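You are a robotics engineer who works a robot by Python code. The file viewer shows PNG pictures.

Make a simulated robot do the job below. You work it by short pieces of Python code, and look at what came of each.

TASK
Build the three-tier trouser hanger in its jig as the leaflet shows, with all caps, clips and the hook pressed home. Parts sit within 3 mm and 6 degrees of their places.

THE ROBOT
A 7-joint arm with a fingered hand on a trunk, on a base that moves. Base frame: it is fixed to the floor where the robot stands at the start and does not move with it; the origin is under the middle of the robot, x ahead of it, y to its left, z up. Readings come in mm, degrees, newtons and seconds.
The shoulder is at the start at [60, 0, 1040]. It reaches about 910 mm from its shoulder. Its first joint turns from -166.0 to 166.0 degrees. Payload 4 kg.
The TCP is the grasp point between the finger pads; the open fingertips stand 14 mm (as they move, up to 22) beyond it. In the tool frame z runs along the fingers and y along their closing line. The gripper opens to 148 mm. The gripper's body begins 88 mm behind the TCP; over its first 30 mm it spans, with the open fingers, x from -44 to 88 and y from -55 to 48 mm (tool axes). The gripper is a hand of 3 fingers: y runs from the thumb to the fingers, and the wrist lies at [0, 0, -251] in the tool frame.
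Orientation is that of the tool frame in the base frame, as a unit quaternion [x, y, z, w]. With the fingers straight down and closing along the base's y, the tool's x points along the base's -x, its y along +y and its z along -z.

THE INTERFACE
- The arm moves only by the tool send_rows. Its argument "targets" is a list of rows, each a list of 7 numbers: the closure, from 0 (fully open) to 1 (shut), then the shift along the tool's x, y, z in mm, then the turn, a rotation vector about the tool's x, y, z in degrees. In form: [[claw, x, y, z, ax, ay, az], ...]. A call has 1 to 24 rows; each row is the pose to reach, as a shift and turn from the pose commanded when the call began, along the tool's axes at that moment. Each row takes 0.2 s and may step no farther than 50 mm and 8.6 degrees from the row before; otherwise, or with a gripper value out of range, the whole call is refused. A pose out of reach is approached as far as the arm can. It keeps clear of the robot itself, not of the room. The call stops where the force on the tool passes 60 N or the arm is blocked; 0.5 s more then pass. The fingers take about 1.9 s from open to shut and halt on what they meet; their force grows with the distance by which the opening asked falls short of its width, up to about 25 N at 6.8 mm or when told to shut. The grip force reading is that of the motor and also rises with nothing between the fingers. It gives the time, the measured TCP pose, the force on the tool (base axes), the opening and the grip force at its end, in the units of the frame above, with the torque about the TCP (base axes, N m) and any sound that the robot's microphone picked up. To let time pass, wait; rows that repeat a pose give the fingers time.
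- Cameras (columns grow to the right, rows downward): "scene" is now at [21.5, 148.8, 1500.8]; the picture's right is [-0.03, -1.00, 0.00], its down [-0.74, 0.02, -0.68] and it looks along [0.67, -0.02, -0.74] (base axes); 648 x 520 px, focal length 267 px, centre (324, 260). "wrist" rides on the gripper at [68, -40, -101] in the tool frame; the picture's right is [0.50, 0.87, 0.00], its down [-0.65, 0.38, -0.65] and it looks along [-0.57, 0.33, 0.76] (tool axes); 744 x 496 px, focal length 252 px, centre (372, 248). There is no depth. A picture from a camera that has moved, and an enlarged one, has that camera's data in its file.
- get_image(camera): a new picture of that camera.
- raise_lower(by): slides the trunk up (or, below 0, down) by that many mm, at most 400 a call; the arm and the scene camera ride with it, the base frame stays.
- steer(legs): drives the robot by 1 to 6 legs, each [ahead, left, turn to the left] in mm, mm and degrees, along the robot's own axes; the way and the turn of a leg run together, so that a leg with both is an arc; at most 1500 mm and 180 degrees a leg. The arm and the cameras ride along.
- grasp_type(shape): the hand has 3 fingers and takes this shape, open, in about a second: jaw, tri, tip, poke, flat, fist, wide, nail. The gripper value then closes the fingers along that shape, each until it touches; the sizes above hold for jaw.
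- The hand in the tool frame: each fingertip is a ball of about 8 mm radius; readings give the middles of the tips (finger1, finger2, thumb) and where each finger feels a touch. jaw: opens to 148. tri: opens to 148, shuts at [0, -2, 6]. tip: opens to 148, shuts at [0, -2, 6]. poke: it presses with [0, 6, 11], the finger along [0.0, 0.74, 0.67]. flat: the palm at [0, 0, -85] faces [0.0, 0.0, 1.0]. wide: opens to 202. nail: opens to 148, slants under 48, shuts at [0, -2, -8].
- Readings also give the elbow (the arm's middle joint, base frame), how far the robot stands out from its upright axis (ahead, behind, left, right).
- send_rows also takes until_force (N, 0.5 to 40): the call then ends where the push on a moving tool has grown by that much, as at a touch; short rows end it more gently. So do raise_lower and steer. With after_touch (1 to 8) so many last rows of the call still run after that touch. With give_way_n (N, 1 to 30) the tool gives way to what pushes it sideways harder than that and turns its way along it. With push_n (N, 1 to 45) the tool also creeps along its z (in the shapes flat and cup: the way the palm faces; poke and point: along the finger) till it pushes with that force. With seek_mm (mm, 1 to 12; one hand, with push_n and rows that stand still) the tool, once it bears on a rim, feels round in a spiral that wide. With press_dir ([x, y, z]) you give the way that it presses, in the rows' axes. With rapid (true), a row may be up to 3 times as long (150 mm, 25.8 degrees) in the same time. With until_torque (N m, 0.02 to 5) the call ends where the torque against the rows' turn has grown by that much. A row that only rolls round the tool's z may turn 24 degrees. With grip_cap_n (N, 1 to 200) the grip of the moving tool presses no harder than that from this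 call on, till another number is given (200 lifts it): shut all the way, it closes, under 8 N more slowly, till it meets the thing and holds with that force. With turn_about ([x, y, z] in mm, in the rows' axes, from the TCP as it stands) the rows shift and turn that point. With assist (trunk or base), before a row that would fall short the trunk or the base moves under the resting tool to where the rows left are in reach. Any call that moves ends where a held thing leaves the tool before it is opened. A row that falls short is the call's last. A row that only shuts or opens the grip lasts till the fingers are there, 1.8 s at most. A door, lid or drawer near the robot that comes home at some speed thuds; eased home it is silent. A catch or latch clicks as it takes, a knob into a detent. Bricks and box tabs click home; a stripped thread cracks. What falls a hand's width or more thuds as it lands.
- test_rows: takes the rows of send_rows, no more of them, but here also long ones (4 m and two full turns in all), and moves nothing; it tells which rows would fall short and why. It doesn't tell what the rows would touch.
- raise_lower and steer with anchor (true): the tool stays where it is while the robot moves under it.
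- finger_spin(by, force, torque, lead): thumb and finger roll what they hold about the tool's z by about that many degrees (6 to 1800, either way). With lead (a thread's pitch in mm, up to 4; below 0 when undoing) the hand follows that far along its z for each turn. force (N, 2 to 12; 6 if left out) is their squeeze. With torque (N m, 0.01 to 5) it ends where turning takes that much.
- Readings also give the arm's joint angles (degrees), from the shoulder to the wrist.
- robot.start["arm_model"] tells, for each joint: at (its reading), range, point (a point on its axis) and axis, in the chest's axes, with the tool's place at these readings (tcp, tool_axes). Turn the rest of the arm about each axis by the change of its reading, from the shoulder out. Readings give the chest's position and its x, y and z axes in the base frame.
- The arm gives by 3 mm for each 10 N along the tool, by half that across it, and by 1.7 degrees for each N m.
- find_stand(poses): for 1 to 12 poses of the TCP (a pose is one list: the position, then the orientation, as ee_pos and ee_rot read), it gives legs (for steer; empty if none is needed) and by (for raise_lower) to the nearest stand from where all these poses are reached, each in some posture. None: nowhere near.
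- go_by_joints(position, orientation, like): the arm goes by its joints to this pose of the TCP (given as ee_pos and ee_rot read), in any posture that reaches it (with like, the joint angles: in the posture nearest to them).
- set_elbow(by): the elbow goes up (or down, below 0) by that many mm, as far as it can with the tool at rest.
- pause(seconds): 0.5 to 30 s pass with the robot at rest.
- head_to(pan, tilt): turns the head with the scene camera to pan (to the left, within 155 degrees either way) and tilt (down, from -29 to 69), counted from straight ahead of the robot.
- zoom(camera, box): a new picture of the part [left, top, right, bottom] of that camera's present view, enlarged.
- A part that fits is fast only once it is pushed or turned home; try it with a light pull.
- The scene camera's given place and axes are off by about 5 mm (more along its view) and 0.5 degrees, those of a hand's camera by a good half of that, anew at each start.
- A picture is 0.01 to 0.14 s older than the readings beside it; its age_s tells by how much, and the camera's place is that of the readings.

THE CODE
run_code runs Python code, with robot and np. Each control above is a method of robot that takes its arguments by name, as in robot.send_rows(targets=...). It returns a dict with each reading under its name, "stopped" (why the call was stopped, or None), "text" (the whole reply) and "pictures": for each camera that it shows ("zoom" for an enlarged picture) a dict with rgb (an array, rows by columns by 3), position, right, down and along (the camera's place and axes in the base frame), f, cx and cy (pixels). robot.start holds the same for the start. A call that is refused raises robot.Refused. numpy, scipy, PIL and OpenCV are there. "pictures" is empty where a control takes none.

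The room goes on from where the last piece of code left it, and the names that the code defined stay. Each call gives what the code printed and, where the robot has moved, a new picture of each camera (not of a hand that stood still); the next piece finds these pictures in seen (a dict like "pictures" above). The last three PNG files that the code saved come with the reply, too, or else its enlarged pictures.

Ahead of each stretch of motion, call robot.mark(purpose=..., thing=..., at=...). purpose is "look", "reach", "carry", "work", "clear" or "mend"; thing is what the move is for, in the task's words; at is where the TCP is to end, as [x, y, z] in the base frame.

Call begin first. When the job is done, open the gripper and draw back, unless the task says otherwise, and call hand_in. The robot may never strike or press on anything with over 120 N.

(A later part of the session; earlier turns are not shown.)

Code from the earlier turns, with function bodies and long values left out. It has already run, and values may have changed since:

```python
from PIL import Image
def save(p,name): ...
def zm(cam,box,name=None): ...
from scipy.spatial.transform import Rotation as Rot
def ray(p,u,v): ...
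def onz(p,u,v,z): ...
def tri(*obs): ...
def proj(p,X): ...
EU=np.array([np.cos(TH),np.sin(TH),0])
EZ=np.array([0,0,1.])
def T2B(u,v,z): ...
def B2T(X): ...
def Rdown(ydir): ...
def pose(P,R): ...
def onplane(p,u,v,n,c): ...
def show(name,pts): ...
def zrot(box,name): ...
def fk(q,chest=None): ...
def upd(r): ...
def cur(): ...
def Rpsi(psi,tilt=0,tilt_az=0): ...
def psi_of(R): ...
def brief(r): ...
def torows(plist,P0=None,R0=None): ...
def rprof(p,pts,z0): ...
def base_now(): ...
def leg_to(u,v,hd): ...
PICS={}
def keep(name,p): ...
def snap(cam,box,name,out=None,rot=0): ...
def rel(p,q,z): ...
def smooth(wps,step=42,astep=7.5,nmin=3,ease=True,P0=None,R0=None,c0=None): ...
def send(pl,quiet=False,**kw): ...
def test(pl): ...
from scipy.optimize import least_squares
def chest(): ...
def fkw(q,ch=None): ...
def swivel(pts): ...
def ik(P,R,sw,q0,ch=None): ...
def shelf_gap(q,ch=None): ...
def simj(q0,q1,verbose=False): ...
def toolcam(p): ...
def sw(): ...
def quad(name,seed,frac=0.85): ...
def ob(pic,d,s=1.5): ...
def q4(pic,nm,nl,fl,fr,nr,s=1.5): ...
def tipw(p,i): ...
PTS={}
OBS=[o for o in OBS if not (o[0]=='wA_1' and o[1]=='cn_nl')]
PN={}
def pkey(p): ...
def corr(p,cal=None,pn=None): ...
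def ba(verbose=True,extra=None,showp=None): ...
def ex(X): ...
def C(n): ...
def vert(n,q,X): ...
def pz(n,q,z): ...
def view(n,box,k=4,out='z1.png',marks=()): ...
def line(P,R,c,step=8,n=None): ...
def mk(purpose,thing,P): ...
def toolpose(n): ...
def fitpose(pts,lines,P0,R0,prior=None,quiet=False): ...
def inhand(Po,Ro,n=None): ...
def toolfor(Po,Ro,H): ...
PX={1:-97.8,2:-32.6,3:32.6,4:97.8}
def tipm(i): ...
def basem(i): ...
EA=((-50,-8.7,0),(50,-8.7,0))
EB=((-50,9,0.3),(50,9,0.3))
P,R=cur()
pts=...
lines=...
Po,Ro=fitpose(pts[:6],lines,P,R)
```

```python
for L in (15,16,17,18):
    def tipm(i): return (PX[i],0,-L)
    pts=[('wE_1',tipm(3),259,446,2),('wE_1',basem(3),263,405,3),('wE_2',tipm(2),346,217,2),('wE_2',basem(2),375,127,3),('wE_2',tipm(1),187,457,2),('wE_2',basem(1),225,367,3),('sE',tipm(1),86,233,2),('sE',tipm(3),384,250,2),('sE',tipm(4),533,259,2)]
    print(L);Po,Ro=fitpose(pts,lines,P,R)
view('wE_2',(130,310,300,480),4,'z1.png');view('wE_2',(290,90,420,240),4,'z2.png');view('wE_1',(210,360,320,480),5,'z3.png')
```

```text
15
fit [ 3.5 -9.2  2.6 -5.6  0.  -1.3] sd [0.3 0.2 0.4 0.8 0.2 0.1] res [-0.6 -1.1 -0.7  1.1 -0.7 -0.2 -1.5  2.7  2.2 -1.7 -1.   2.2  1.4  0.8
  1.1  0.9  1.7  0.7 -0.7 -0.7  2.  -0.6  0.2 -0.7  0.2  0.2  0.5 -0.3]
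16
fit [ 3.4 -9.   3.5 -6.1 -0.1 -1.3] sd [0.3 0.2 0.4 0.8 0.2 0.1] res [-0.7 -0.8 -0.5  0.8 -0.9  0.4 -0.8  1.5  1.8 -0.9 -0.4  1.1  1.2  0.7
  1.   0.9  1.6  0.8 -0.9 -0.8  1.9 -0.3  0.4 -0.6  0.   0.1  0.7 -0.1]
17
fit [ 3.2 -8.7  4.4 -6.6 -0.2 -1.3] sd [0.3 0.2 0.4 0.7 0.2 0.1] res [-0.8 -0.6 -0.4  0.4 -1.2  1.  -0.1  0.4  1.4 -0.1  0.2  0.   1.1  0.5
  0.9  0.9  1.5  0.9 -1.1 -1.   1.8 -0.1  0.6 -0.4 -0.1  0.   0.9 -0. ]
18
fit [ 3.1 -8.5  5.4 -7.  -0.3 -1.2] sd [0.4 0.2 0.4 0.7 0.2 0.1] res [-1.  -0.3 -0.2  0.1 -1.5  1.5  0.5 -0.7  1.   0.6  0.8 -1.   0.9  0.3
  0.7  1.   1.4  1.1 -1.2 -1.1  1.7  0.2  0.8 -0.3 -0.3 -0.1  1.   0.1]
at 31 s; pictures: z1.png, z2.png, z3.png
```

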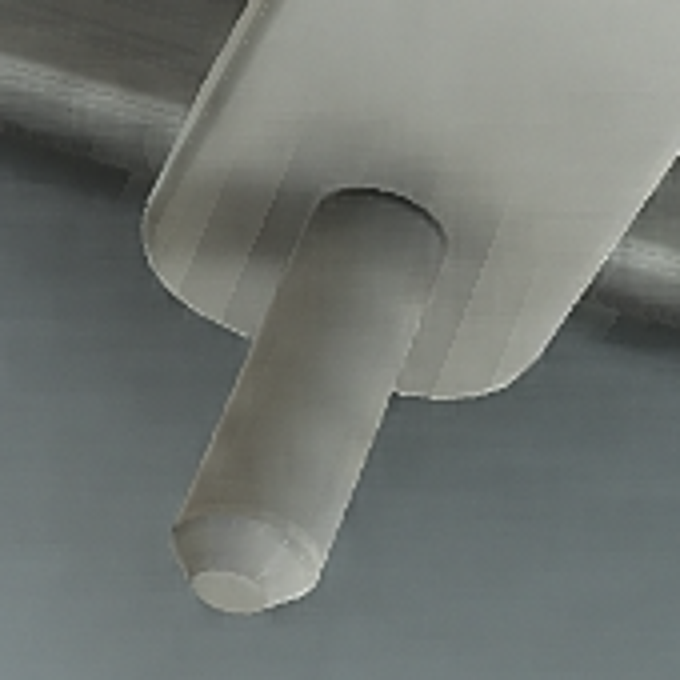

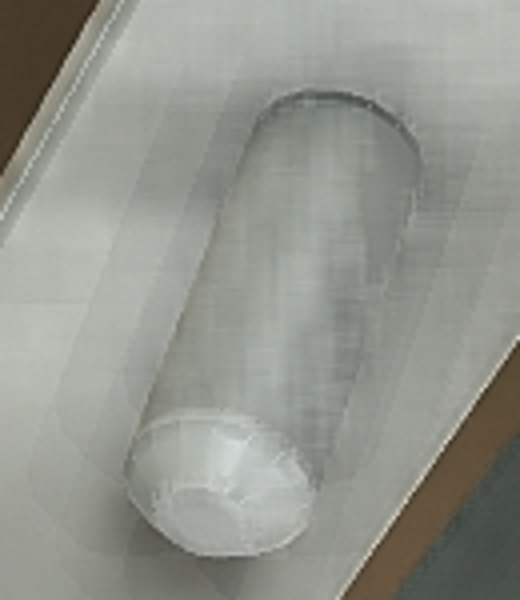

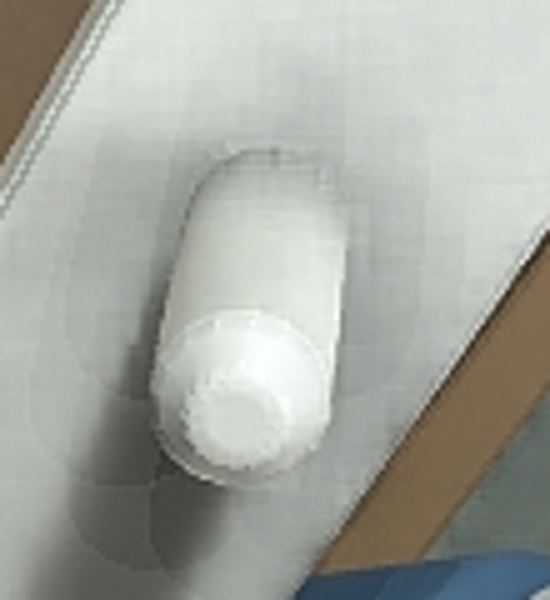

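```python
L=17
r=upd(robot.pause(seconds=1.5));brief(r)
snap('wrist',[330,0,540,210],'wE_1b','z1.png');snap('wrist',[250,235,410,350],'wE_2b','z2.png')
print(np.abs(PICS['wE_2b']['rgb'].astype(float)-PICS['wE_2']['rgb']).mean())
```

```text
t 32.3 stop: None | uvz [748.  611.6 893.7] psi -179.6 zax [-0.1  0.2] | F [ 0.1 -0.5  0. ] Tq [-0.03, -0.01, 0.0] w 22.6 g 15.2
   q [-0.9, 80.6, 81.2, 102.8, -82.6, 79.2, -78.2] elbow [ 782.5  288.8 1199.3] chest [ 389.3  248.3 1150.9] tips [[8.5, 6.9, 1.9], [-8.6, 6.2, 2.8], [-0.3, -22.2, 6.4]]
   > mean force: [-0.15, -0.22, -0.2]
   > touch: [[8.0, 1.2, 2.6], [-7.2, 0.2, 4.1], [0.2, -16.4, 5.0]]
16.479667085790265
at 32 s; pictures: scene, wrist, z1.png, z2.png
```

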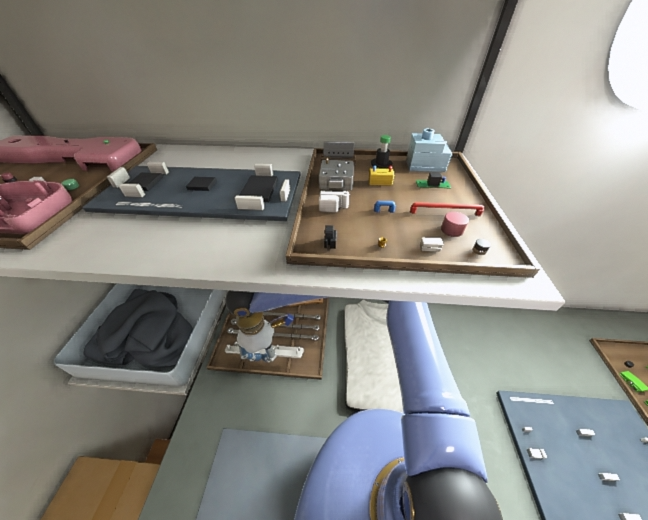

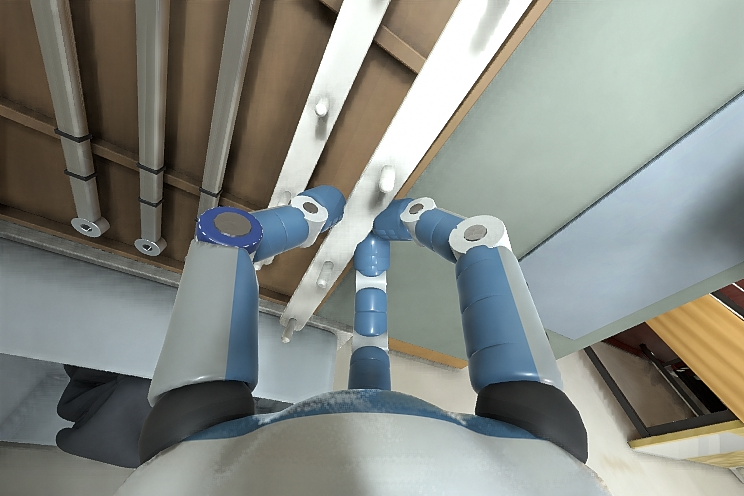

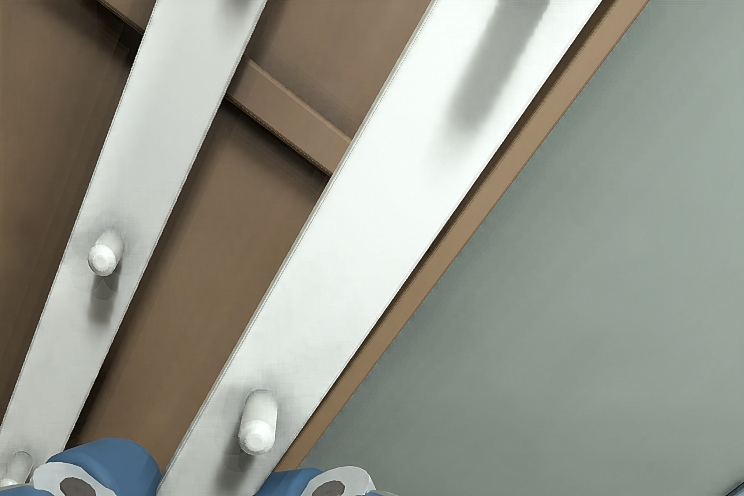

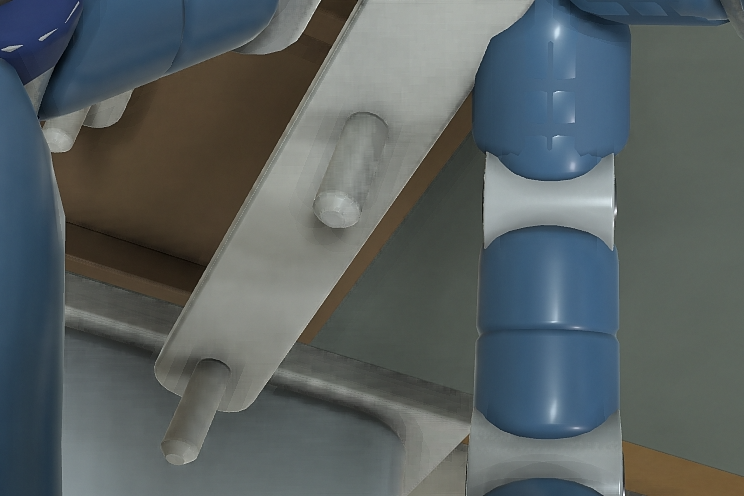

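```python
pl=smooth([(1,T2B(850,340,903),Rpsi(150)),(1,T2B(760,40,903),Rpsi(112)),(1,T2B(527,-70,890),Rpsi(91))],step=44)
test(pl)
r=send(pl);sw()
```

```text
22 every row is in reach
fingertips at the last pose, as now bent (base frame): [[521.0, 50.0, 890.0], [537.0, 54.0, 889.0], [535.0, 25.0, 886.0]]
t 37.2 stop: None | uvz [526.3 -71.3 891.2] psi 90.9 zax [0. 0.] | F [ 0.1 -0.5 -0.7] Tq [-0.02, -0.02, 0.02] w 22.1 g 14.8
   q [138.6, 71.6, 79.3, 133.1, -83.3, 69.9, -99.4] elbow [ 231.1    8.5 1245.8] chest [ 389.2  248.  1150.7] tips [[9.1, 5.7, 3.0], [-5.9, 5.9, 3.7], [-0.3, -22.2, 6.4]]
   > touch: [[7.3, 0.4, 2.8], [-7.2, 1.1, 4.3], [-0.2, -17.9, 5.0]]
   > joints allow a turn about the tool's z of: [360.0, -70.0]
   swivel -69 shelf gap 255
at 37 s; pictures: scene, wrist
```

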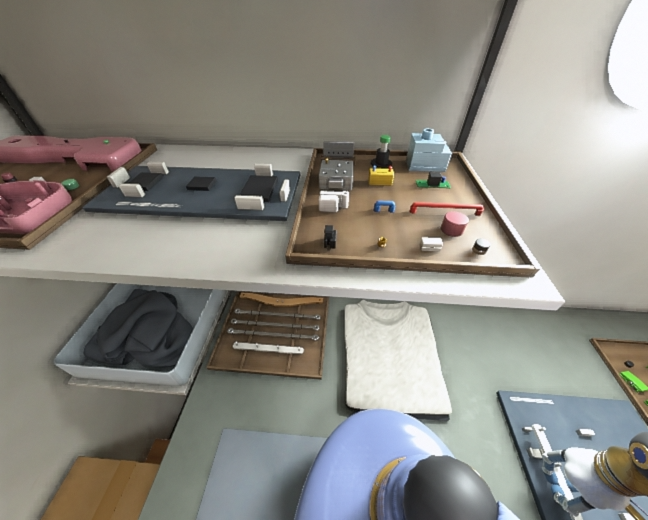

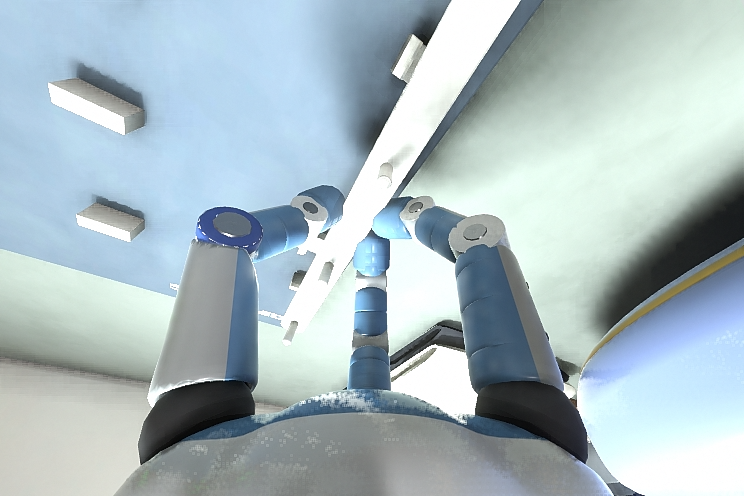

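```python
_=robot.get_image(camera='wrist')
snap('wrist',[330,0,540,210],'wF_1','z1.png');snap('wrist',[250,225,420,355],'wF_2','z2.png');_=snap('wrist',[20,60,260,250],'wF_3','z3.png')
_=snap('wrist',[0,0,744,496],'wF_full');_=snap('scene',[505,410,615,520],'sF')
```

```text
at 37 s; pictures: z1.png, z2.png, z3.png
```

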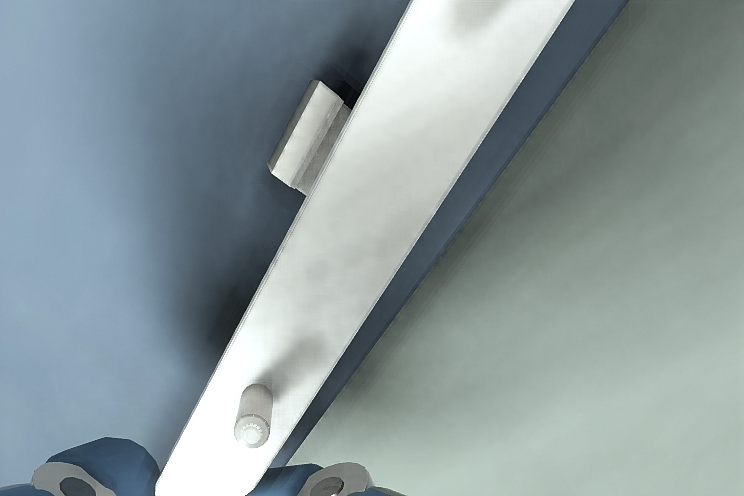

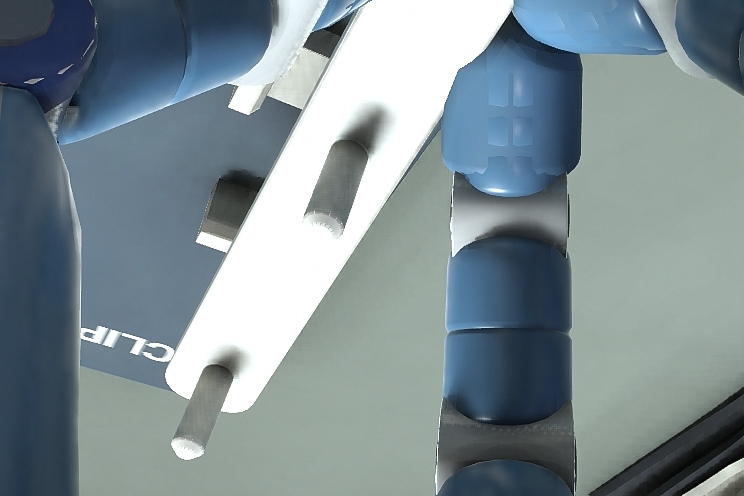

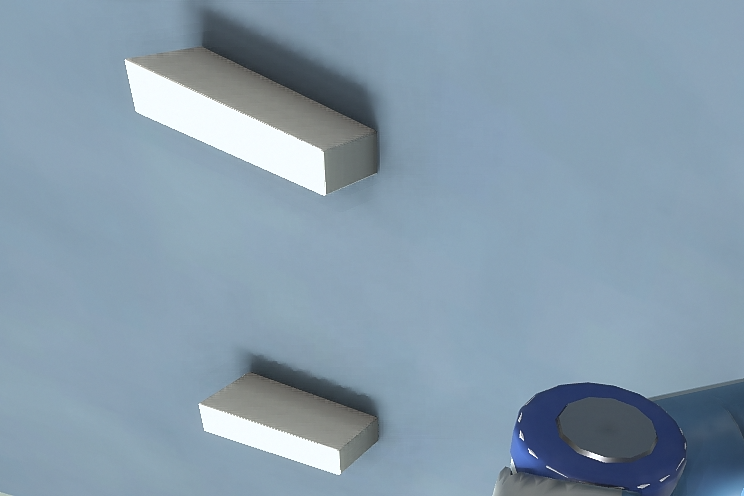

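```python
q4('wF_3','s3',(323,150),(325,196),(136,111),(125,59));q4('wF_3','s4',(340,450),(340,475),(205,431),(199,404))
ob('wF_1',{'cn_nr':(315,80),'cn_fr':(267,166)},2)
ob('wF_2',{'cf_fr':(229,107),'sf_fr':(195,241)},2);ob('wA_2',{'cf_fr':(190,296),'sf_fr':(347,355)},2)
ob('sC_2',{'cf_nr':(172,227),'cf_fr':(155,187),'cf_fl':(90,182),'sf_fl':(66,85),'sf_fr':(99,87)},2.5)
ob('wF_3',{'b3nl':(377,129),'b3fl':(378,173),'b4nl':(378,417),'b4fl':(379,440)},2);ob('wB_3',{'b3nl':(522,173),'b3fl':(541,182),'b4nl':(678,245),'b4fl':(695,253)},2)
ba(extra=ex,showp=('s','c','b','j'))
P,R=cur()
pts=[('wF_1',tipm(3),251,435,2),('wF_1',basem(3),257,400,3),('wF_2',tipm(2),322,231,2),('wF_2',basem(2),351,152,3),('wF_2',tipm(1),186,453,2),('wF_2',basem(1),218,374,3)]
EA=((-50,-9,0.3),(50,-9,0.3))
lines=[('wF_1',*EA,413,0,3),('wF_1',*EA,306,197,3),('wF_1',*EA,165,467,3),('wF_1',*EB,574,0,3),('wF_1',*EB,420,237,3),('wF_1',*EB,270,467,3),('wF_2',*EA,358,10,3),('wF_2',*EA,172,358,3),('wF_2',*EB,440,122,3),('wF_2',*EB,265,390,3)]
Po,Ro=fitpose(pts,lines,P,R);H=inhand(Po,Ro)
Image.fromarray(PICS['sF']['rgb'].astype(np.uint8)).save('z1.png');Image.fromarray(PICS['wF_full']['rgb'].astype(np.uint8)).save('z2.png')
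print([proj(C('sF'),Po+Ro@np.array(tipm(i))) for i in (1,2,3,4)])
```

```text
wrist [1.25, -0.94, -0.16, -0.17, 0.28, 0.03] sd [0.53, 0.68, 0.87, 0.12, 0.12, 0.11]
scene [3.02, 1.86, 8.74, 0.36, -0.16, -0.04] sd [2.03, 1.63, 1.37, 0.1, 0.14, 0.07]
rms 0.36164553248602566
zA [-0.05, 0.19, 0.08, 0.03, 0.0, 0.02]
zj [-0.2, -0.26, -0.05, -0.03, 0.03, -0.03]
sA_jig [-0.17, -0.09, -0.13, -0.01, 0.03, -0.0]
sC_1 [0.24, 0.18, -0.02, 0.04, -0.03, 0.01]
zw [-0.11, 0.18, -0.05, 0.03, 0.1, 0.1]
wA_1 [0.29, -0.83, 0.53, -0.1, -0.16, 0.09]
wB_1 [-0.04, 0.59, -0.32, 0.02, 0.01, 0.01]
wF_1 [0.04, 0.04, 0.08, -0.02, 0.01, -0.18]
wD_1 [0.53, -0.11, -0.03, 0.04, 0.01, -0.01]
wC_1 [-0.31, 0.06, 0.01, 0.01, -0.0, 0.03]
b3fl [ 556.3 -197.   844.7] sd [ 8.6  4.8 11.1]
b3nl [ 547.5 -197.8  843.8] sd [ 8.1  5.  11.3]
b4fl [ 646.  -200.6  837.4] sd [8.6 2.3 7. ]
b4nl [ 633.2 -199.1  840.3] sd [8.4 2.4 7.1]
cf_fl [595.9 -62.6 851.2] sd [1.  0.6 1.5]
cf_fr [596.4 -93.5 851.7] sd [0.9 0.6 1.4]
cn_fl [465.  -63.9 853.7] sd [ 3.4  0.8 13.3]
cn_fr [466.2 -95.5 849.8] sd [0.6 0.5 2. ]
cn_nl [452.6 -64.1 830.9] sd [ 2.6  0.7 15.2]
cn_nr [450.4 -95.5 849.6] sd [0.5 0.5 1.9]
jig_fl [726.3 -47.3 836.9] sd [1.5 0.8 1.5]
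s1fl [ 431.5 -202.9  852.9] sd [0.6 0.7 1.1]
s1fr [ 431.3 -232.7  852.9] sd [0.7 0.8 1.1]
s1nl [ 422.3 -202.7  852.9] sd [0.6 0.7 1.1]
s1nr [ 422.  -232.5  852.9] sd [0.6 0.8 1.1]
s2fl [ 496.2 -201.8  852.9] sd [0.7 0.7 1.1]
s2fr [ 496.4 -232.2  852.9] sd [0.7 0.7 1.1]
s2nl [ 486.5 -202.1  852.9] sd [0.7 0.7 1.1]
s2nr [ 486.9 -231.9  852.9] sd [0.7 0.8 1.1]
s3fl [ 561.4 -201.5  852.9] sd [0.7 0.6 1.1]
s3fr [ 561.6 -231.4  852.8] sd [0.8 0.7 1.1]
s3nl [ 551.5 -201.5  852.9] sd [0.7 0.6 1.1]
s3nr [ 551.9 -231.2  852.9] sd [0.7 0.7 1.1]
s4fl [ 646.7 -200.9  852.6] sd [1.3 0.8 1.4]
s4fr [ 647.3 -230.9  852.5] sd [1.4 0.9 1.5]
s4nl [ 636.1 -200.5  853. ] sd [1.3 0.8 1.4]
s4nr [ 636.8 -230.4  853.1] sd [1.3 0.9 1.5]
sf_fl [639.3 -69.7 851. ] sd [1.2 0.6 1.5]
sf_fr [639.4 -85.8 851.5] sd [1.1 0.6 1.4]
fit [-0.6 -9.   3.1 -7.4 -1.4 -1.7] sd [0.6 0.3 0.8 0.8 0.4 0.1] res [ 0.  -0.3 -0.2 -0.2 -0.2  0.2 -0.2  0.2  0.1  0.1  0.5 -0.2 -0.1 -0.7
  0.  -0.1  0.2  0.3 -0.1 -0.3  0.3  0.4]
in hand [-0.6 -9.   3.1] [-7.4 -1.4 -1.7]
[array([248.3,  84.2]), array([324.8, 253.1]), array([414.7, 451.5]), array([521.7, 687.6])]
at 37 s; pictures: z1.png, z2.png
```

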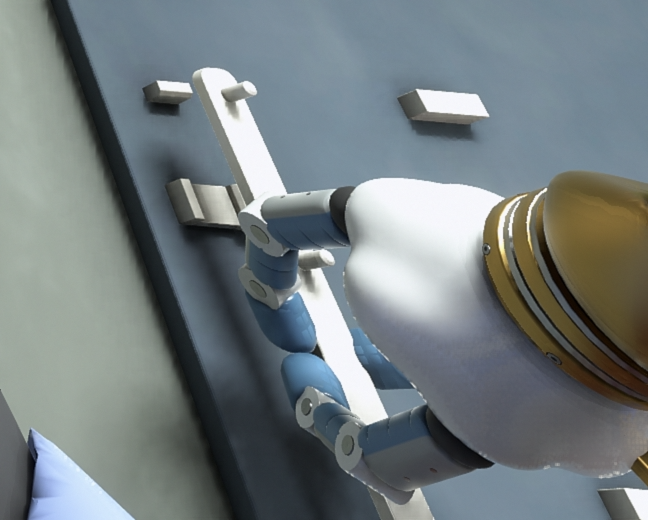

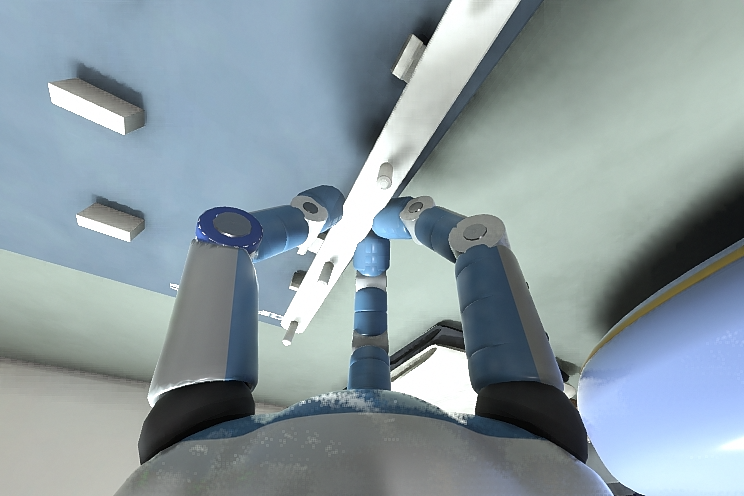

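```python
print([proj(C('sF'),PTS[k]) for k in ('s4fl','s4fr','s4nr','s4nl')])
q4('sF','s4',(426,113),(414,89),(476,94),(489,117),1.5)
ob('sF',{'cf_fl':(182,178),'sf_fl':(155,81),'sf_fr':(189,83)},2)
ba(extra=ex,verbose=False);print(PN[pkey(PICS['sF'])])
pts2=pts+[('sF',tipm(1),251.5,89,1.5),('sF',tipm(2),329.5,258,1.5)]
Po,Ro=fitpose(pts2,lines,P,R);H=inhand(Po,Ro)
print('near stop',[pz('wA_1',q,851) for q in [(237,139),(267,160),(223,256),(194,238)]])
print('near stop',[pz('wB_1',q,851) for q in [(202,87),(240,111),(191,227),(155,206)]])
print('far stop',[pz('wA_2',q,851) for q in [(411,298),(347,355),(398,288),(335,345)]])
print('cradle',[pz('wA_1',q,851) for q in [(534,294),(513,323),(436,452),(452,420),(370,409)]])
print('cradle floor',[pz('wA_1',q,844) for q in [(441,274),(506,320),(449,412),(386,370)]])
```

```text
[array([413.5,  87.2]), array([474.,  92.]), array([486.5, 115.2]), array([425.3, 110.7])]
wrist [1.27, -0.89, -0.15, -0.16, 0.28, 0.03] sd [0.53, 0.67, 0.87, 0.12, 0.12, 0.11]
scene [3.07, 1.94, 8.86, 0.37, -0.17, -0.04] sd [1.95, 1.61, 1.36, 0.1, 0.13, 0.07]
rms 0.3662790120440769
[ 0.1  0.1  0.   0.  -0.   0. ]
fit [ 0.4 -9.3  2.  -7.5 -1.  -1.8] sd [0.3 0.2 0.5 0.8 0.3 0.1] res [ 0.5 -0.9  0.3 -0.9 -0.5  0.7 -0.2  0.1  0.1  0.1  0.6 -0.4 -0.1 -1.
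 -0.1 -0.7  0.4 -0.4  0.2 -0.5 -0.1  0.2  0.2 -0.3  0.1  0.3]
in hand [ 0.4 -9.3  2. ] [-7.5 -1.  -1.8]
near stop [array([406.6, -71.8, 851. ]), array([412.6, -71.7, 851. ]), array([412.7, -87.7, 851. ]), array([406.8, -88. , 851. ])]
near stop [array([406.4, -72. , 851. ]), array([412.5, -71.6, 851. ]), array([412.7, -87.8, 851. ]), array([406.7, -88.3, 851. ])]
far stop [array([639.4, -69.9, 851. ]), array([639.7, -85.8, 851. ]), array([634.7, -69.8, 851. ]), array([635.1, -85.5, 851. ])]
cradle [array([465.8, -64. , 851. ]), array([465.4, -69.6, 851. ]), array([466.1, -95.1, 851. ]), array([465.4, -88.7, 851. ]), array([450.1, -95.2, 851. ])]
cradle floor [array([450.3, -70.4, 844. ]), array([465.7, -70.1, 844. ]), array([465.8, -88.6, 844. ]), array([450.4, -88.8, 844. ])]
at 37 s; pictures: none, as the robot has not moved
```

```python
JA=0.55
JC=np.array([524.3,-216.8])   # jig: middle between the four inner pins (table frame)
def J(a,b,z):
    t=np.radians(JA);return T2B(JC[0]+a*np.cos(t)-b*np.sin(t),JC[1]+a*np.sin(t)+b*np.cos(t),z)
def B2J(X):
    x=B2T(X);t=np.radians(JA);d=x[:2]-JC;return np.array([d[0]*np.cos(t)+d[1]*np.sin(t),-d[0]*np.sin(t)+d[1]*np.cos(t),x[2]])
print(B2T(J(0,138,852.9)))
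Pt,Rt=toolfor(J(0,138,852.9),Rpsi(90+JA),H);print(B2T(Pt))
mk('carry','first side rail',Pt)
pl=smooth([(1,Pt+EZ*16,Rt)],step=8,astep=3,ease=False)+[(1,Pt+EZ*h,Rt) for h in (12,8,5,2.5,0.5,-1,-2.5)]
r=send(pl,until_force=3)
P,R=cur();print('rail now',B2J(P+R@H[0]))
```

```text
[523.  -78.8 852.9]
[523.6 -69.3 853.6]
t 40.0 stop: stopped in row 10: the force on the tool changed by as much as was asked; the commanded pose now lies on the row's line, as far along as the tool got | uvz [522.8 -69.  855.1] psi 89.0 zax [-1.3 -7.6] | F [0.  0.2 2. ] Tq [-0.04, -0.02, 0.0] w 22.6 g 15.5
   q [136.5, 73.2, 71.7, 138.8, -100.5, 66.9, -85.6] elbow [ 235.2   -0.7 1240.2] chest [ 388.6  249.6 1150.8] tips [[8.6, 4.9, 1.7], [-5.9, 5.9, 3.7], [-0.3, -22.2, 6.4]]
   > touch: [[7.8, -0.5, 2.4], [-7.6, 0.7, 2.3], [0.0, -17.5, 6.1]]
   > joints allow a turn about the tool's z of: [270.0, -90.0]
   > stopped in row 10: the force on the tool changed by as much as was asked; the commanded pose now lies on the row's line, as far along as the tool got
rail now [ -0.7 138.3 854.4]
at 40 s; pictures: scene, wrist
```

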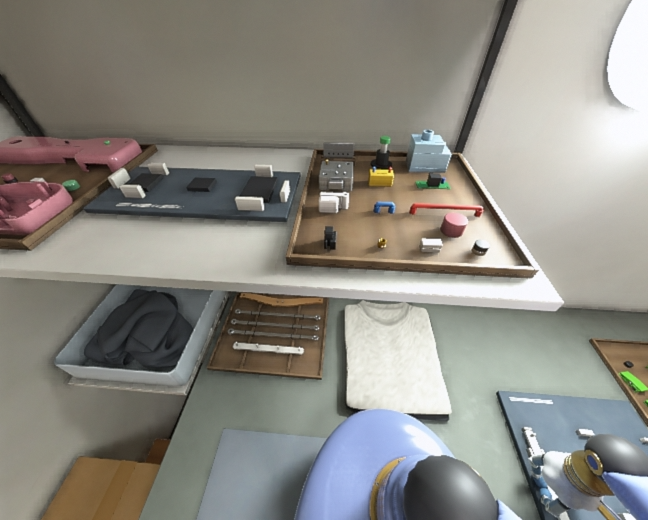

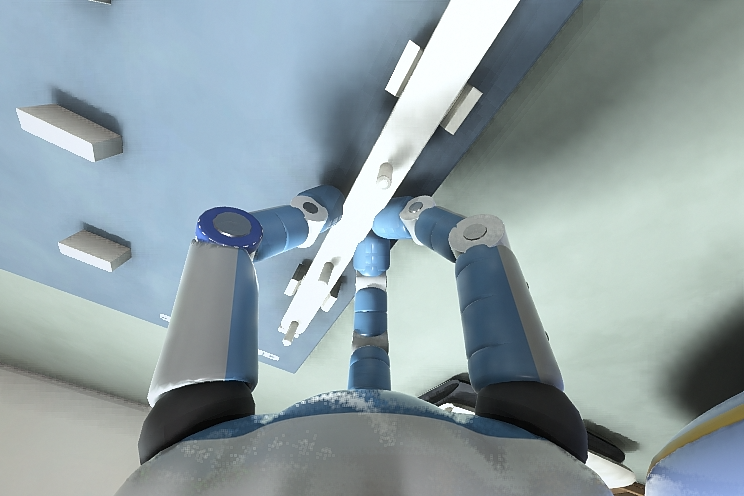

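```python
snap('wrist',[360,10,520,150],'wG_1','z1.png');snap('wrist',[255,250,365,355],'wG_2','z2.png');_=snap('scene',[510,418,570,466],'sG','z3.png')
```

```text
at 40 s; pictures: z1.png, z2.png, z3.png
```

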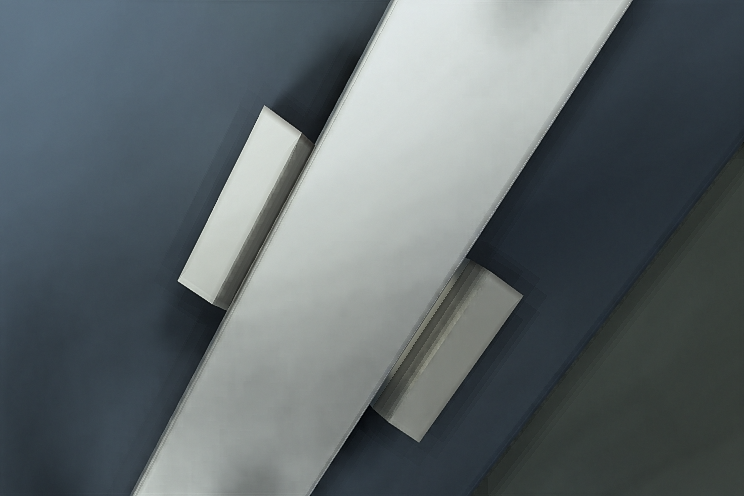

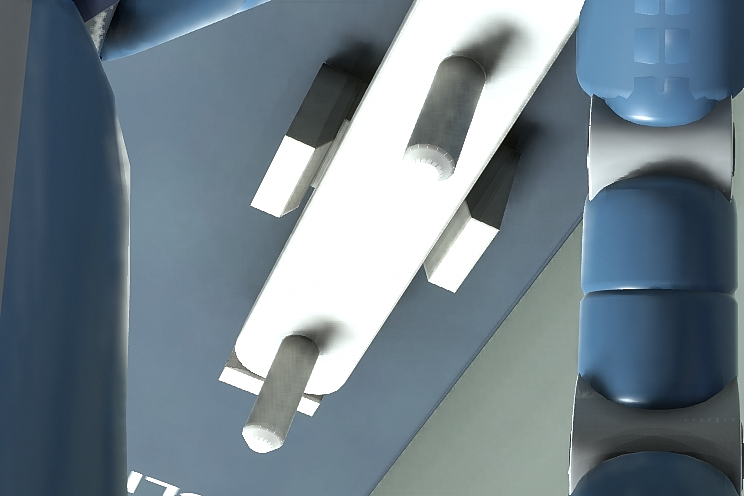

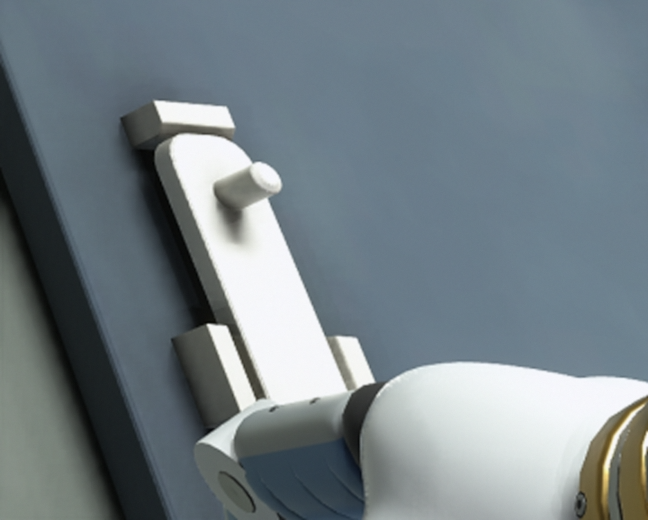

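```python
P,R=cur()
mk('clear','first side rail',P+EZ*45)
r=send([(0.72,P,R),(0.72,P+EZ*8,R),(0.72,P+EZ*26,R),(0.72,P+EZ*45,R)])
_=robot.get_image(camera='wrist')
snap('wrist',[300,0,520,220],'wH_1','z1.png');snap('wrist',[255,200,375,330],'wH_2','z2.png');_=snap('scene',[505,410,615,520],'sH','z3.png')
for i in (1,2,3,4):
    X=J(-PX[i],138,869.9);print(i,proj(C('wH_1'),X),proj(C('wH_2'),X),proj(C('sH'),X))
```

```text
t 42.1 stop: None | uvz [523.9 -69.  900.3] psi 89.1 zax [-1.1 -7.6] | F [-0.2 -0.9 -0.4] Tq [-0.01, -0.01, 0.02] w 42.6 g 0.1
   q [139.7, 68.6, 80.2, 139.7, -91.0, 68.5, -89.3] elbow [ 231.3   17.7 1265.4] chest [ 387.8  249.5 1148.7] tips [[25.2, 15.0, 6.1], [-25.4, 14.1, 5.9], [-0.5, -29.3, 5.8]]
   > joints allow a turn about the tool's z of: [260.0, -80.0]
1 [138.6 664.1] [339.6 360.8] [208.1 112.1]
2 [211.8 538.4] [463.5 148.1] [276.  275.5]
3 [325.4 343.5] [ 655.7 -181.7] [355.4 466.9]
4 [525.3   0.5] [ 993.9 -762.2] [449.8 694.3]
at 42 s; pictures: scene, wrist, z1.png, z2.png, z3.png
```

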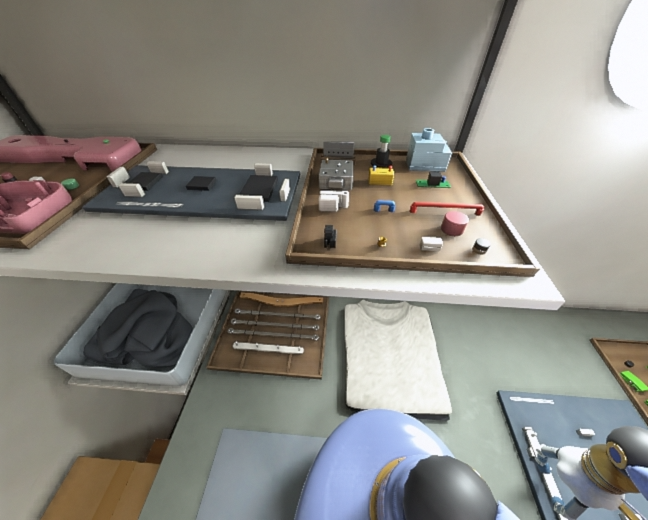

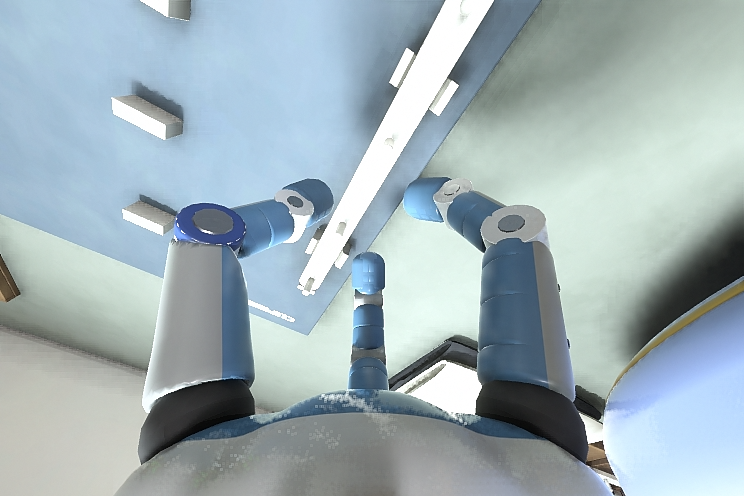

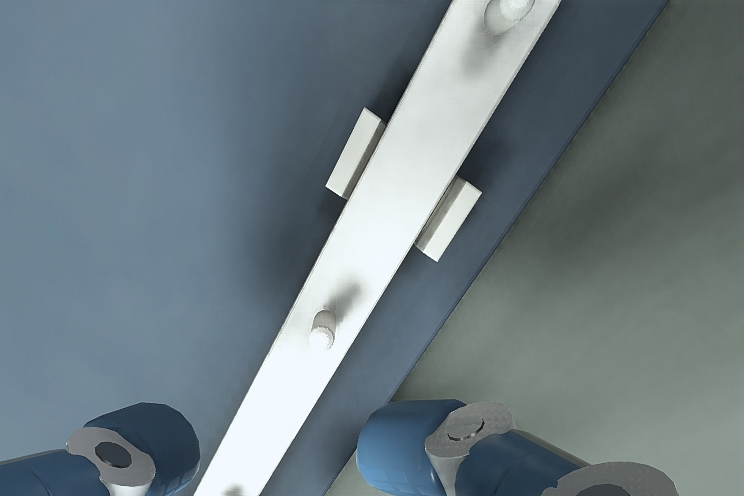

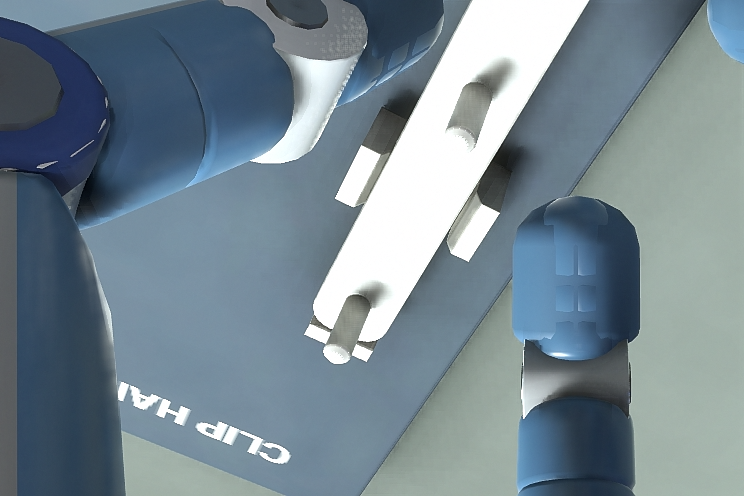

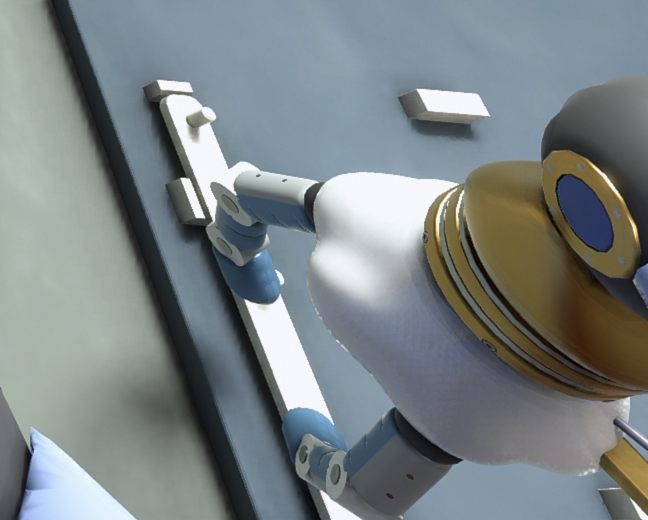

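```python
ob('wH_1',{'L0':(519,1),'L1':(320,341),'cn_nr':(366,107),'cn_fr':(326,186),'cn_nl':(482,193),'cn_fl':(437,263)},2)
ob('wH_2',{'L2':(458,143),'L3':(335,357),'cf_nr':(362,144),'cf_fr':(335,198),'cf_fl':(468,262),'sf_fr':(304,334),'sf_fl':(367,363)},2)
ob('wG_1',{'cn_nr':(265,105),'cn_fr':(178,282),'cn_nl':(523,296),'cn_fl':(418,443)},2)
ob('wG_2',{'L2':(427,167),'L3':(261,443),'cf_nr':(285,135),'cf_fr':(250,204),'cf_fl':(454,293),'sf_fr':(219,380),'sf_fl':(312,417)},2.5)
ob('sH',{'L3':(210,114)});q4('sH','s4',(426,113),(414,89),(476,94),(489,117),1.5)
OBS=[o for o in OBS if not (o[0] in('wA_1','wB_1') and o[1]=='cn_nl')]
ba(extra=ex,showp=('L','c','s3'))
sw()
mk('reach','second side rail',T2B(788,610,838))
pl=smooth([(0.72,T2B(760,40,905),Rpsi(112)),(0.72,T2B(850,340,903),Rpsi(150)),(0.72,T2B(788,609,880),Rpsi(180))],step=44)
r=send(pl);sw()
_=robot.get_image(camera='wrist')
snap('wrist',[300,0,520,220],'wI_1','z1.png');_=snap('wrist',[240,200,400,330],'wI_2','z2.png')
```

```text
wrist [1.25, -0.82, 0.19, -0.12, 0.31, 0.04] sd [0.47, 0.64, 0.84, 0.11, 0.11, 0.11]
scene [3.19, 1.96, 8.99, 0.37, -0.18, -0.06] sd [1.89, 1.59, 1.34, 0.1, 0.13, 0.06]
rms 0.39066740883281037
  big wF_1 cn_fr [0.5 4.4]
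zA [-0.04, 0.16, 0.07, 0.02, 0.0, 0.02]
zj [-0.21, -0.28, -0.06, -0.03, 0.03, -0.03]
sA_jig [-0.24, -0.07, -0.13, -0.01, 0.04, 0.0]
sH [0.11, 0.05, 0.04, -0.0, -0.02, 0.01]
sF [0.05, 0.06, -0.01, 0.01, -0.01, 0.01]
sC_1 [0.15, 0.1, -0.02, 0.03, -0.02, -0.01]
zw [-0.06, 0.2, -0.01, 0.05, 0.06, 0.08]
wA_1 [0.25, -0.85, 0.68, -0.07, -0.15, 0.06]
wB_1 [-0.04, 0.6, -0.18, 0.06, 0.01, -0.03]
wH_1 [0.47, 0.41, -0.18, -0.02, -0.01, 0.11]
wG_1 [-0.34, -0.3, -0.4, 0.04, 0.02, -0.01]
wF_1 [-0.12, -0.01, 0.3, -0.05, 0.0, -0.21]
wD_1 [0.58, -0.13, -0.01, 0.05, 0.01, -0.01]
wC_1 [-0.27, 0.06, 0.03, 0.02, -0.01, 0.04]
L2 [556.5 -78.8 868.5] sd [1.8 0.8 2.2]
L3 [620.4 -78.  869.6] sd [0.8 0.6 1.1]
cf_fl [595.6 -62.7 852.1] sd [0.7 0.5 1.2]
cf_fr [596.6 -93.7 851.4] sd [0.9 0.5 1.3]
cf_nr [580.  -94.  851.8] sd [0.9 0.5 1.3]
cn_fl [466.  -63.9 850.9] sd [0.4 0.4 1.5]
cn_fr [466.3 -95.3 850.5] sd [0.5 0.4 1.8]
cn_nl [449.9 -64.1 851.3] sd [0.8 1.5 6.3]
cn_nr [450.2 -95.3 851.2] sd [0.4 0.4 1.6]
s3fl [ 561.4 -201.4  852.9] sd [0.7 0.6 1.1]
s3fr [ 561.6 -231.3  852.8] sd [0.7 0.7 1.1]
s3nl [ 551.5 -201.4  852.9] sd [0.7 0.6 1.1]
s3nr [ 551.9 -231.1  852.9] sd [0.7 0.7 1.1]
   swivel -67 shelf gap 258
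t 47.0 stop: None | uvz [791.3 608.3 878.9] psi 180.0 zax [ 0.1 -0.1] | F [1.6 0.  0.6] Tq [0.05, -0.0, 0.02] w 42.6 g 0.0
   q [-0.6, 82.0, 79.6, 96.1, -83.1, 78.9, -84.6] elbow [ 784.1  286.7 1188. ] chest [ 388.8  250.  1147.9] tips [[25.2, 15.0, 6.1], [-25.4, 14.1, 5.9], [-0.5, -29.3, 5.8]]
   > joints allow a turn about the tool's z of: [260.0, -80.0]
   swivel -77 shelf gap 157
at 47 s; pictures: scene, wrist, z1.png, z2.png
```

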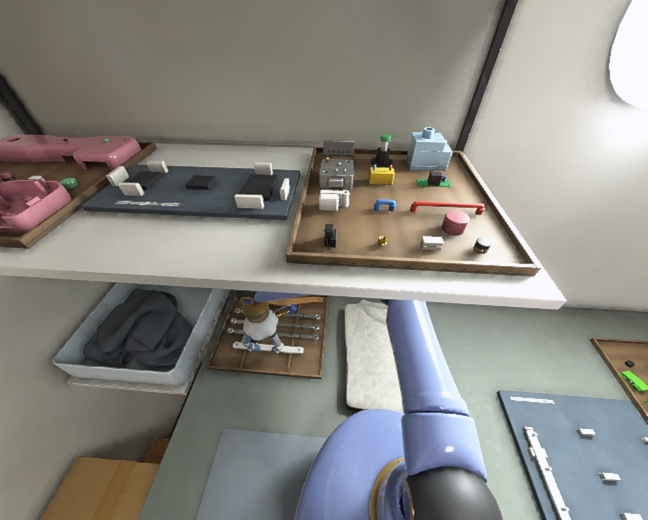

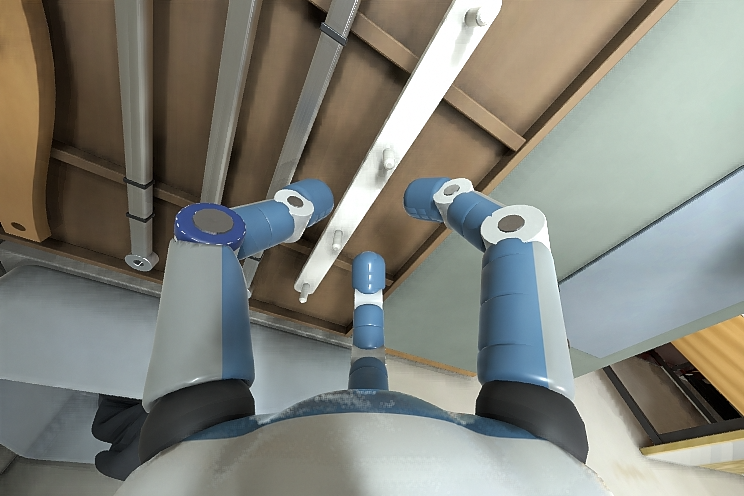

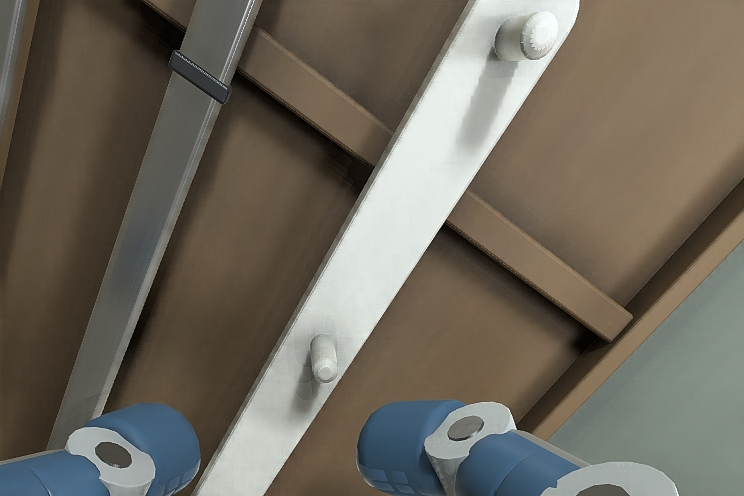

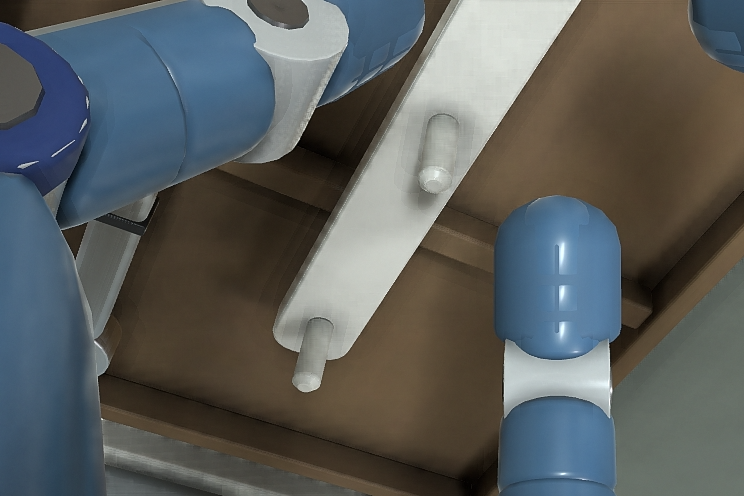

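```python
pts=[('wI_1',tipm(4),544,31,2),('wI_1',basem(4),515,40,3),('wI_1',tipm(3),326,373,2),('wI_1',basem(3),323,348,3),('wI_2',tipm(2),433,185,2),('wI_2',basem(2),443,126,3),('wI_2',tipm(1),305,386,2),('wI_2',basem(1),321,327,3)]
lines=[('wI_1',*EB,468,189,3),('wI_1',*EB,264,492,3),('wI_2',*EB,579,0,3),('wI_2',*EB,352,343,3)]
Po,Ro=fitpose(pts,lines,T2B(793.8,610.5,838.7),Rpsi(180),prior=[20,20,1.5,.2,.1,5]);print(B2T(Po),psi_of(Ro))
# rib end: top corner and foot
A=onz(C('wI_1'),615,341,831);print('rib top',B2T(A),'foot',vert('wI_1',(603,341),A))
A=onz(C('wD_2'),459,266,831);print('rib top',B2T(A),'foot',vert('wD_2',(461,244),A))
def cyl(n,q,c,rad):
    o,d=ray(C(n),*q);oc=o[:2]-c[:2];a=d[:2]@d[:2];b=2*oc@d[:2];cc=oc@oc-rad**2;D=b*b-4*a*cc
    return None if D<0 else round(float((o+d*(-b-np.sqrt(D))/(2*a))[2]),1)
cS=T2B(449,249,0)
for rad in (150,160,170): print(rad,[cyl('wF_full',q,cS,rad) for q in [(744,237),(680,277),(620,322),(744,252)]])
```

```text
fit [-0.1  0.4  0.3 -0.   0.  -0.2] sd [0.2 0.2 0.3 0.2 0.1 0.1] res [ 0.2  0.9 -0.9 -1.   0.1 -0.4 -0.2 -1.1  0.3  0.1  0.1 -0.3 -0.6  0.6
 -0.5 -0.5  0.2 -0.5 -0.8 -0.5 -0.   0.   0.2 -0.1  0.2 -0. ]
[793.4 610.6 838.4] -179.8330352455231
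rib top [726.  540.8 831. ] foot (np.float64(827.0), 1.7)
rib top [726.6 674.6 831. ] foot (np.float64(826.3), 0.1)
150 [889.7, 894.1, 898.9, 896.6]
160 [894.7, 898.8, 903.8, 901.2]
170 [899.7, 903.5, 908.5, 905.9]
at 47 s; pictures: none, as the robot has not moved
```

```python
G=Po+EU*(-6.5);G[2]=840.0;RG=Rpsi(180.2)
mk('reach','second side rail',G)
pl=smooth([(0.75,G+EZ*22,RG),(0.75,G,RG)],step=8,ease=False)
r=send(pl,until_force=2.5)
P,R=cur()
if P[2]<843:
    dz=0.4 if r['stopped'] else 0
    r=send([(1,P+EZ*dz,R),(1,P+EZ*dz,R)],grip_cap_n=9)
    if r['width']>15:
        mk('carry','second side rail',J(0,-130,856))
        P,R=cur();r=send([(1,P+EZ*h,R) for h in (6,18,36,50)])
```

```text
t 48.9 stop: None | uvz [786.2 609.3 842.1] psi 179.9 zax [0. 0.] | F [ 0.4 -0.4  1.5] Tq [-0.04, 0.04, -0.01] w 38.8 g 0.1
   q [-1.6, 86.0, 76.5, 95.6, -87.2, 76.1, -83.5] elbow [ 784.1  292.3 1167.8] chest [ 389.   248.9 1152.4] tips [[22.9, 12.6, 6.0], [-23.0, 13.7, 5.7], [0.1, -27.0, 5.6]]
   > joints allow a turn about the tool's z of: [350.0, -80.0]
t 50.2 stop: None | uvz [785.3 611.8 843.8] psi 180.0 zax [0.1 0.5] | F [-0.1  2.4  3.7] Tq [0.12, 0.07, 0.03] w 19.0 g 0.0
   q [-1.5, 85.9, 76.7, 95.7, -87.2, 76.0, -83.5] elbow [ 784.1  292.3 1167.8] chest [ 388.6  248.9 1152.5] tips [[17.3, 9.8, 7.1], [-13.4, 8.6, 8.5], [0.5, -23.2, 7.8]]
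   > mean force: [-0.72, 0.39, 1.9]
   > touch: [-, [-14.5, 6.3, 14.9], [-0.6, -16.5, 6.7]]
   > joints allow a turn about the tool's z of: [350.0, -80.0]
t 51.5 stop: None | uvz [785.  611.  891.4] psi 179.8 zax [0. 0.] | F [-0.3  0.4 -0.7] Tq [0.0, 0.01, -0.02] w 19.1 g 8.7
   q [-0.6, 82.4, 80.9, 96.6, -83.5, 80.0, -83.8] elbow [ 785.6  289.5 1194.3] chest [ 389.   250.  1154.2] tips [[8.5, 5.8, 3.0], [-5.9, 6.8, 3.8], [-0.2, -22.1, 6.1]]
   > touch: [[7.8, 1.6, 4.0], [-5.7, 1.7, 4.8], [-0.3, -16.9, 5.3]]
   > joints allow a turn about the tool's z of: [350.0, -80.0]
at 52 s; pictures: scene, wrist
```

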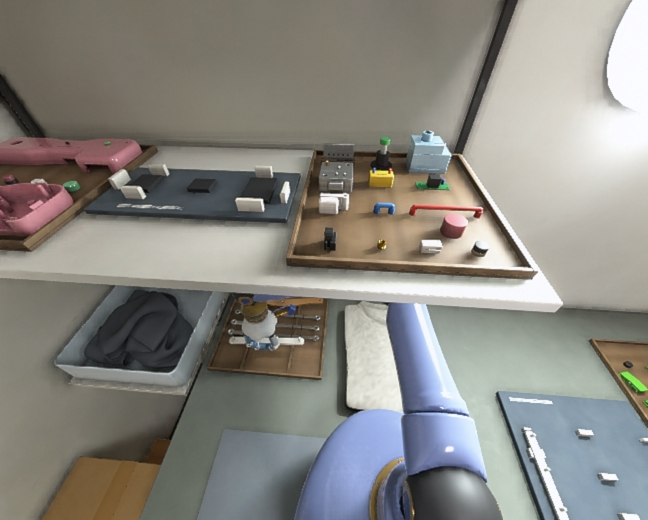

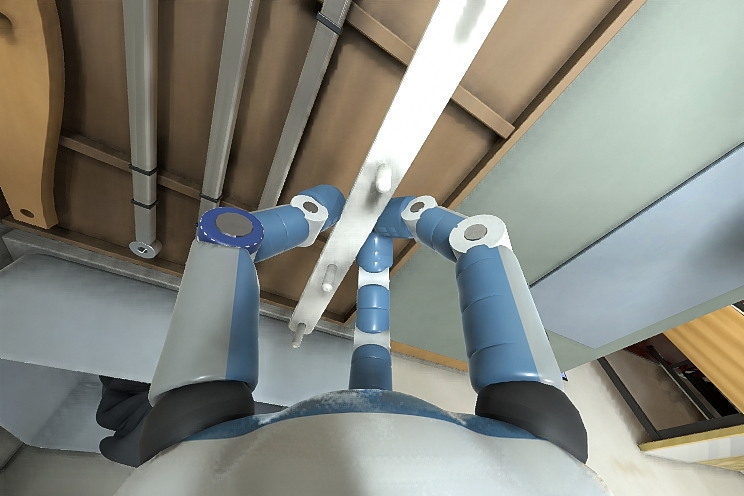

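```python
_=robot.get_image(camera='wrist')
snap('wrist',[330,0,540,210],'wJ_1','z1.png');_=snap('wrist',[250,225,420,355],'wJ_2','z2.png')
```

```text
at 52 s; pictures: z1.png, z2.png
```

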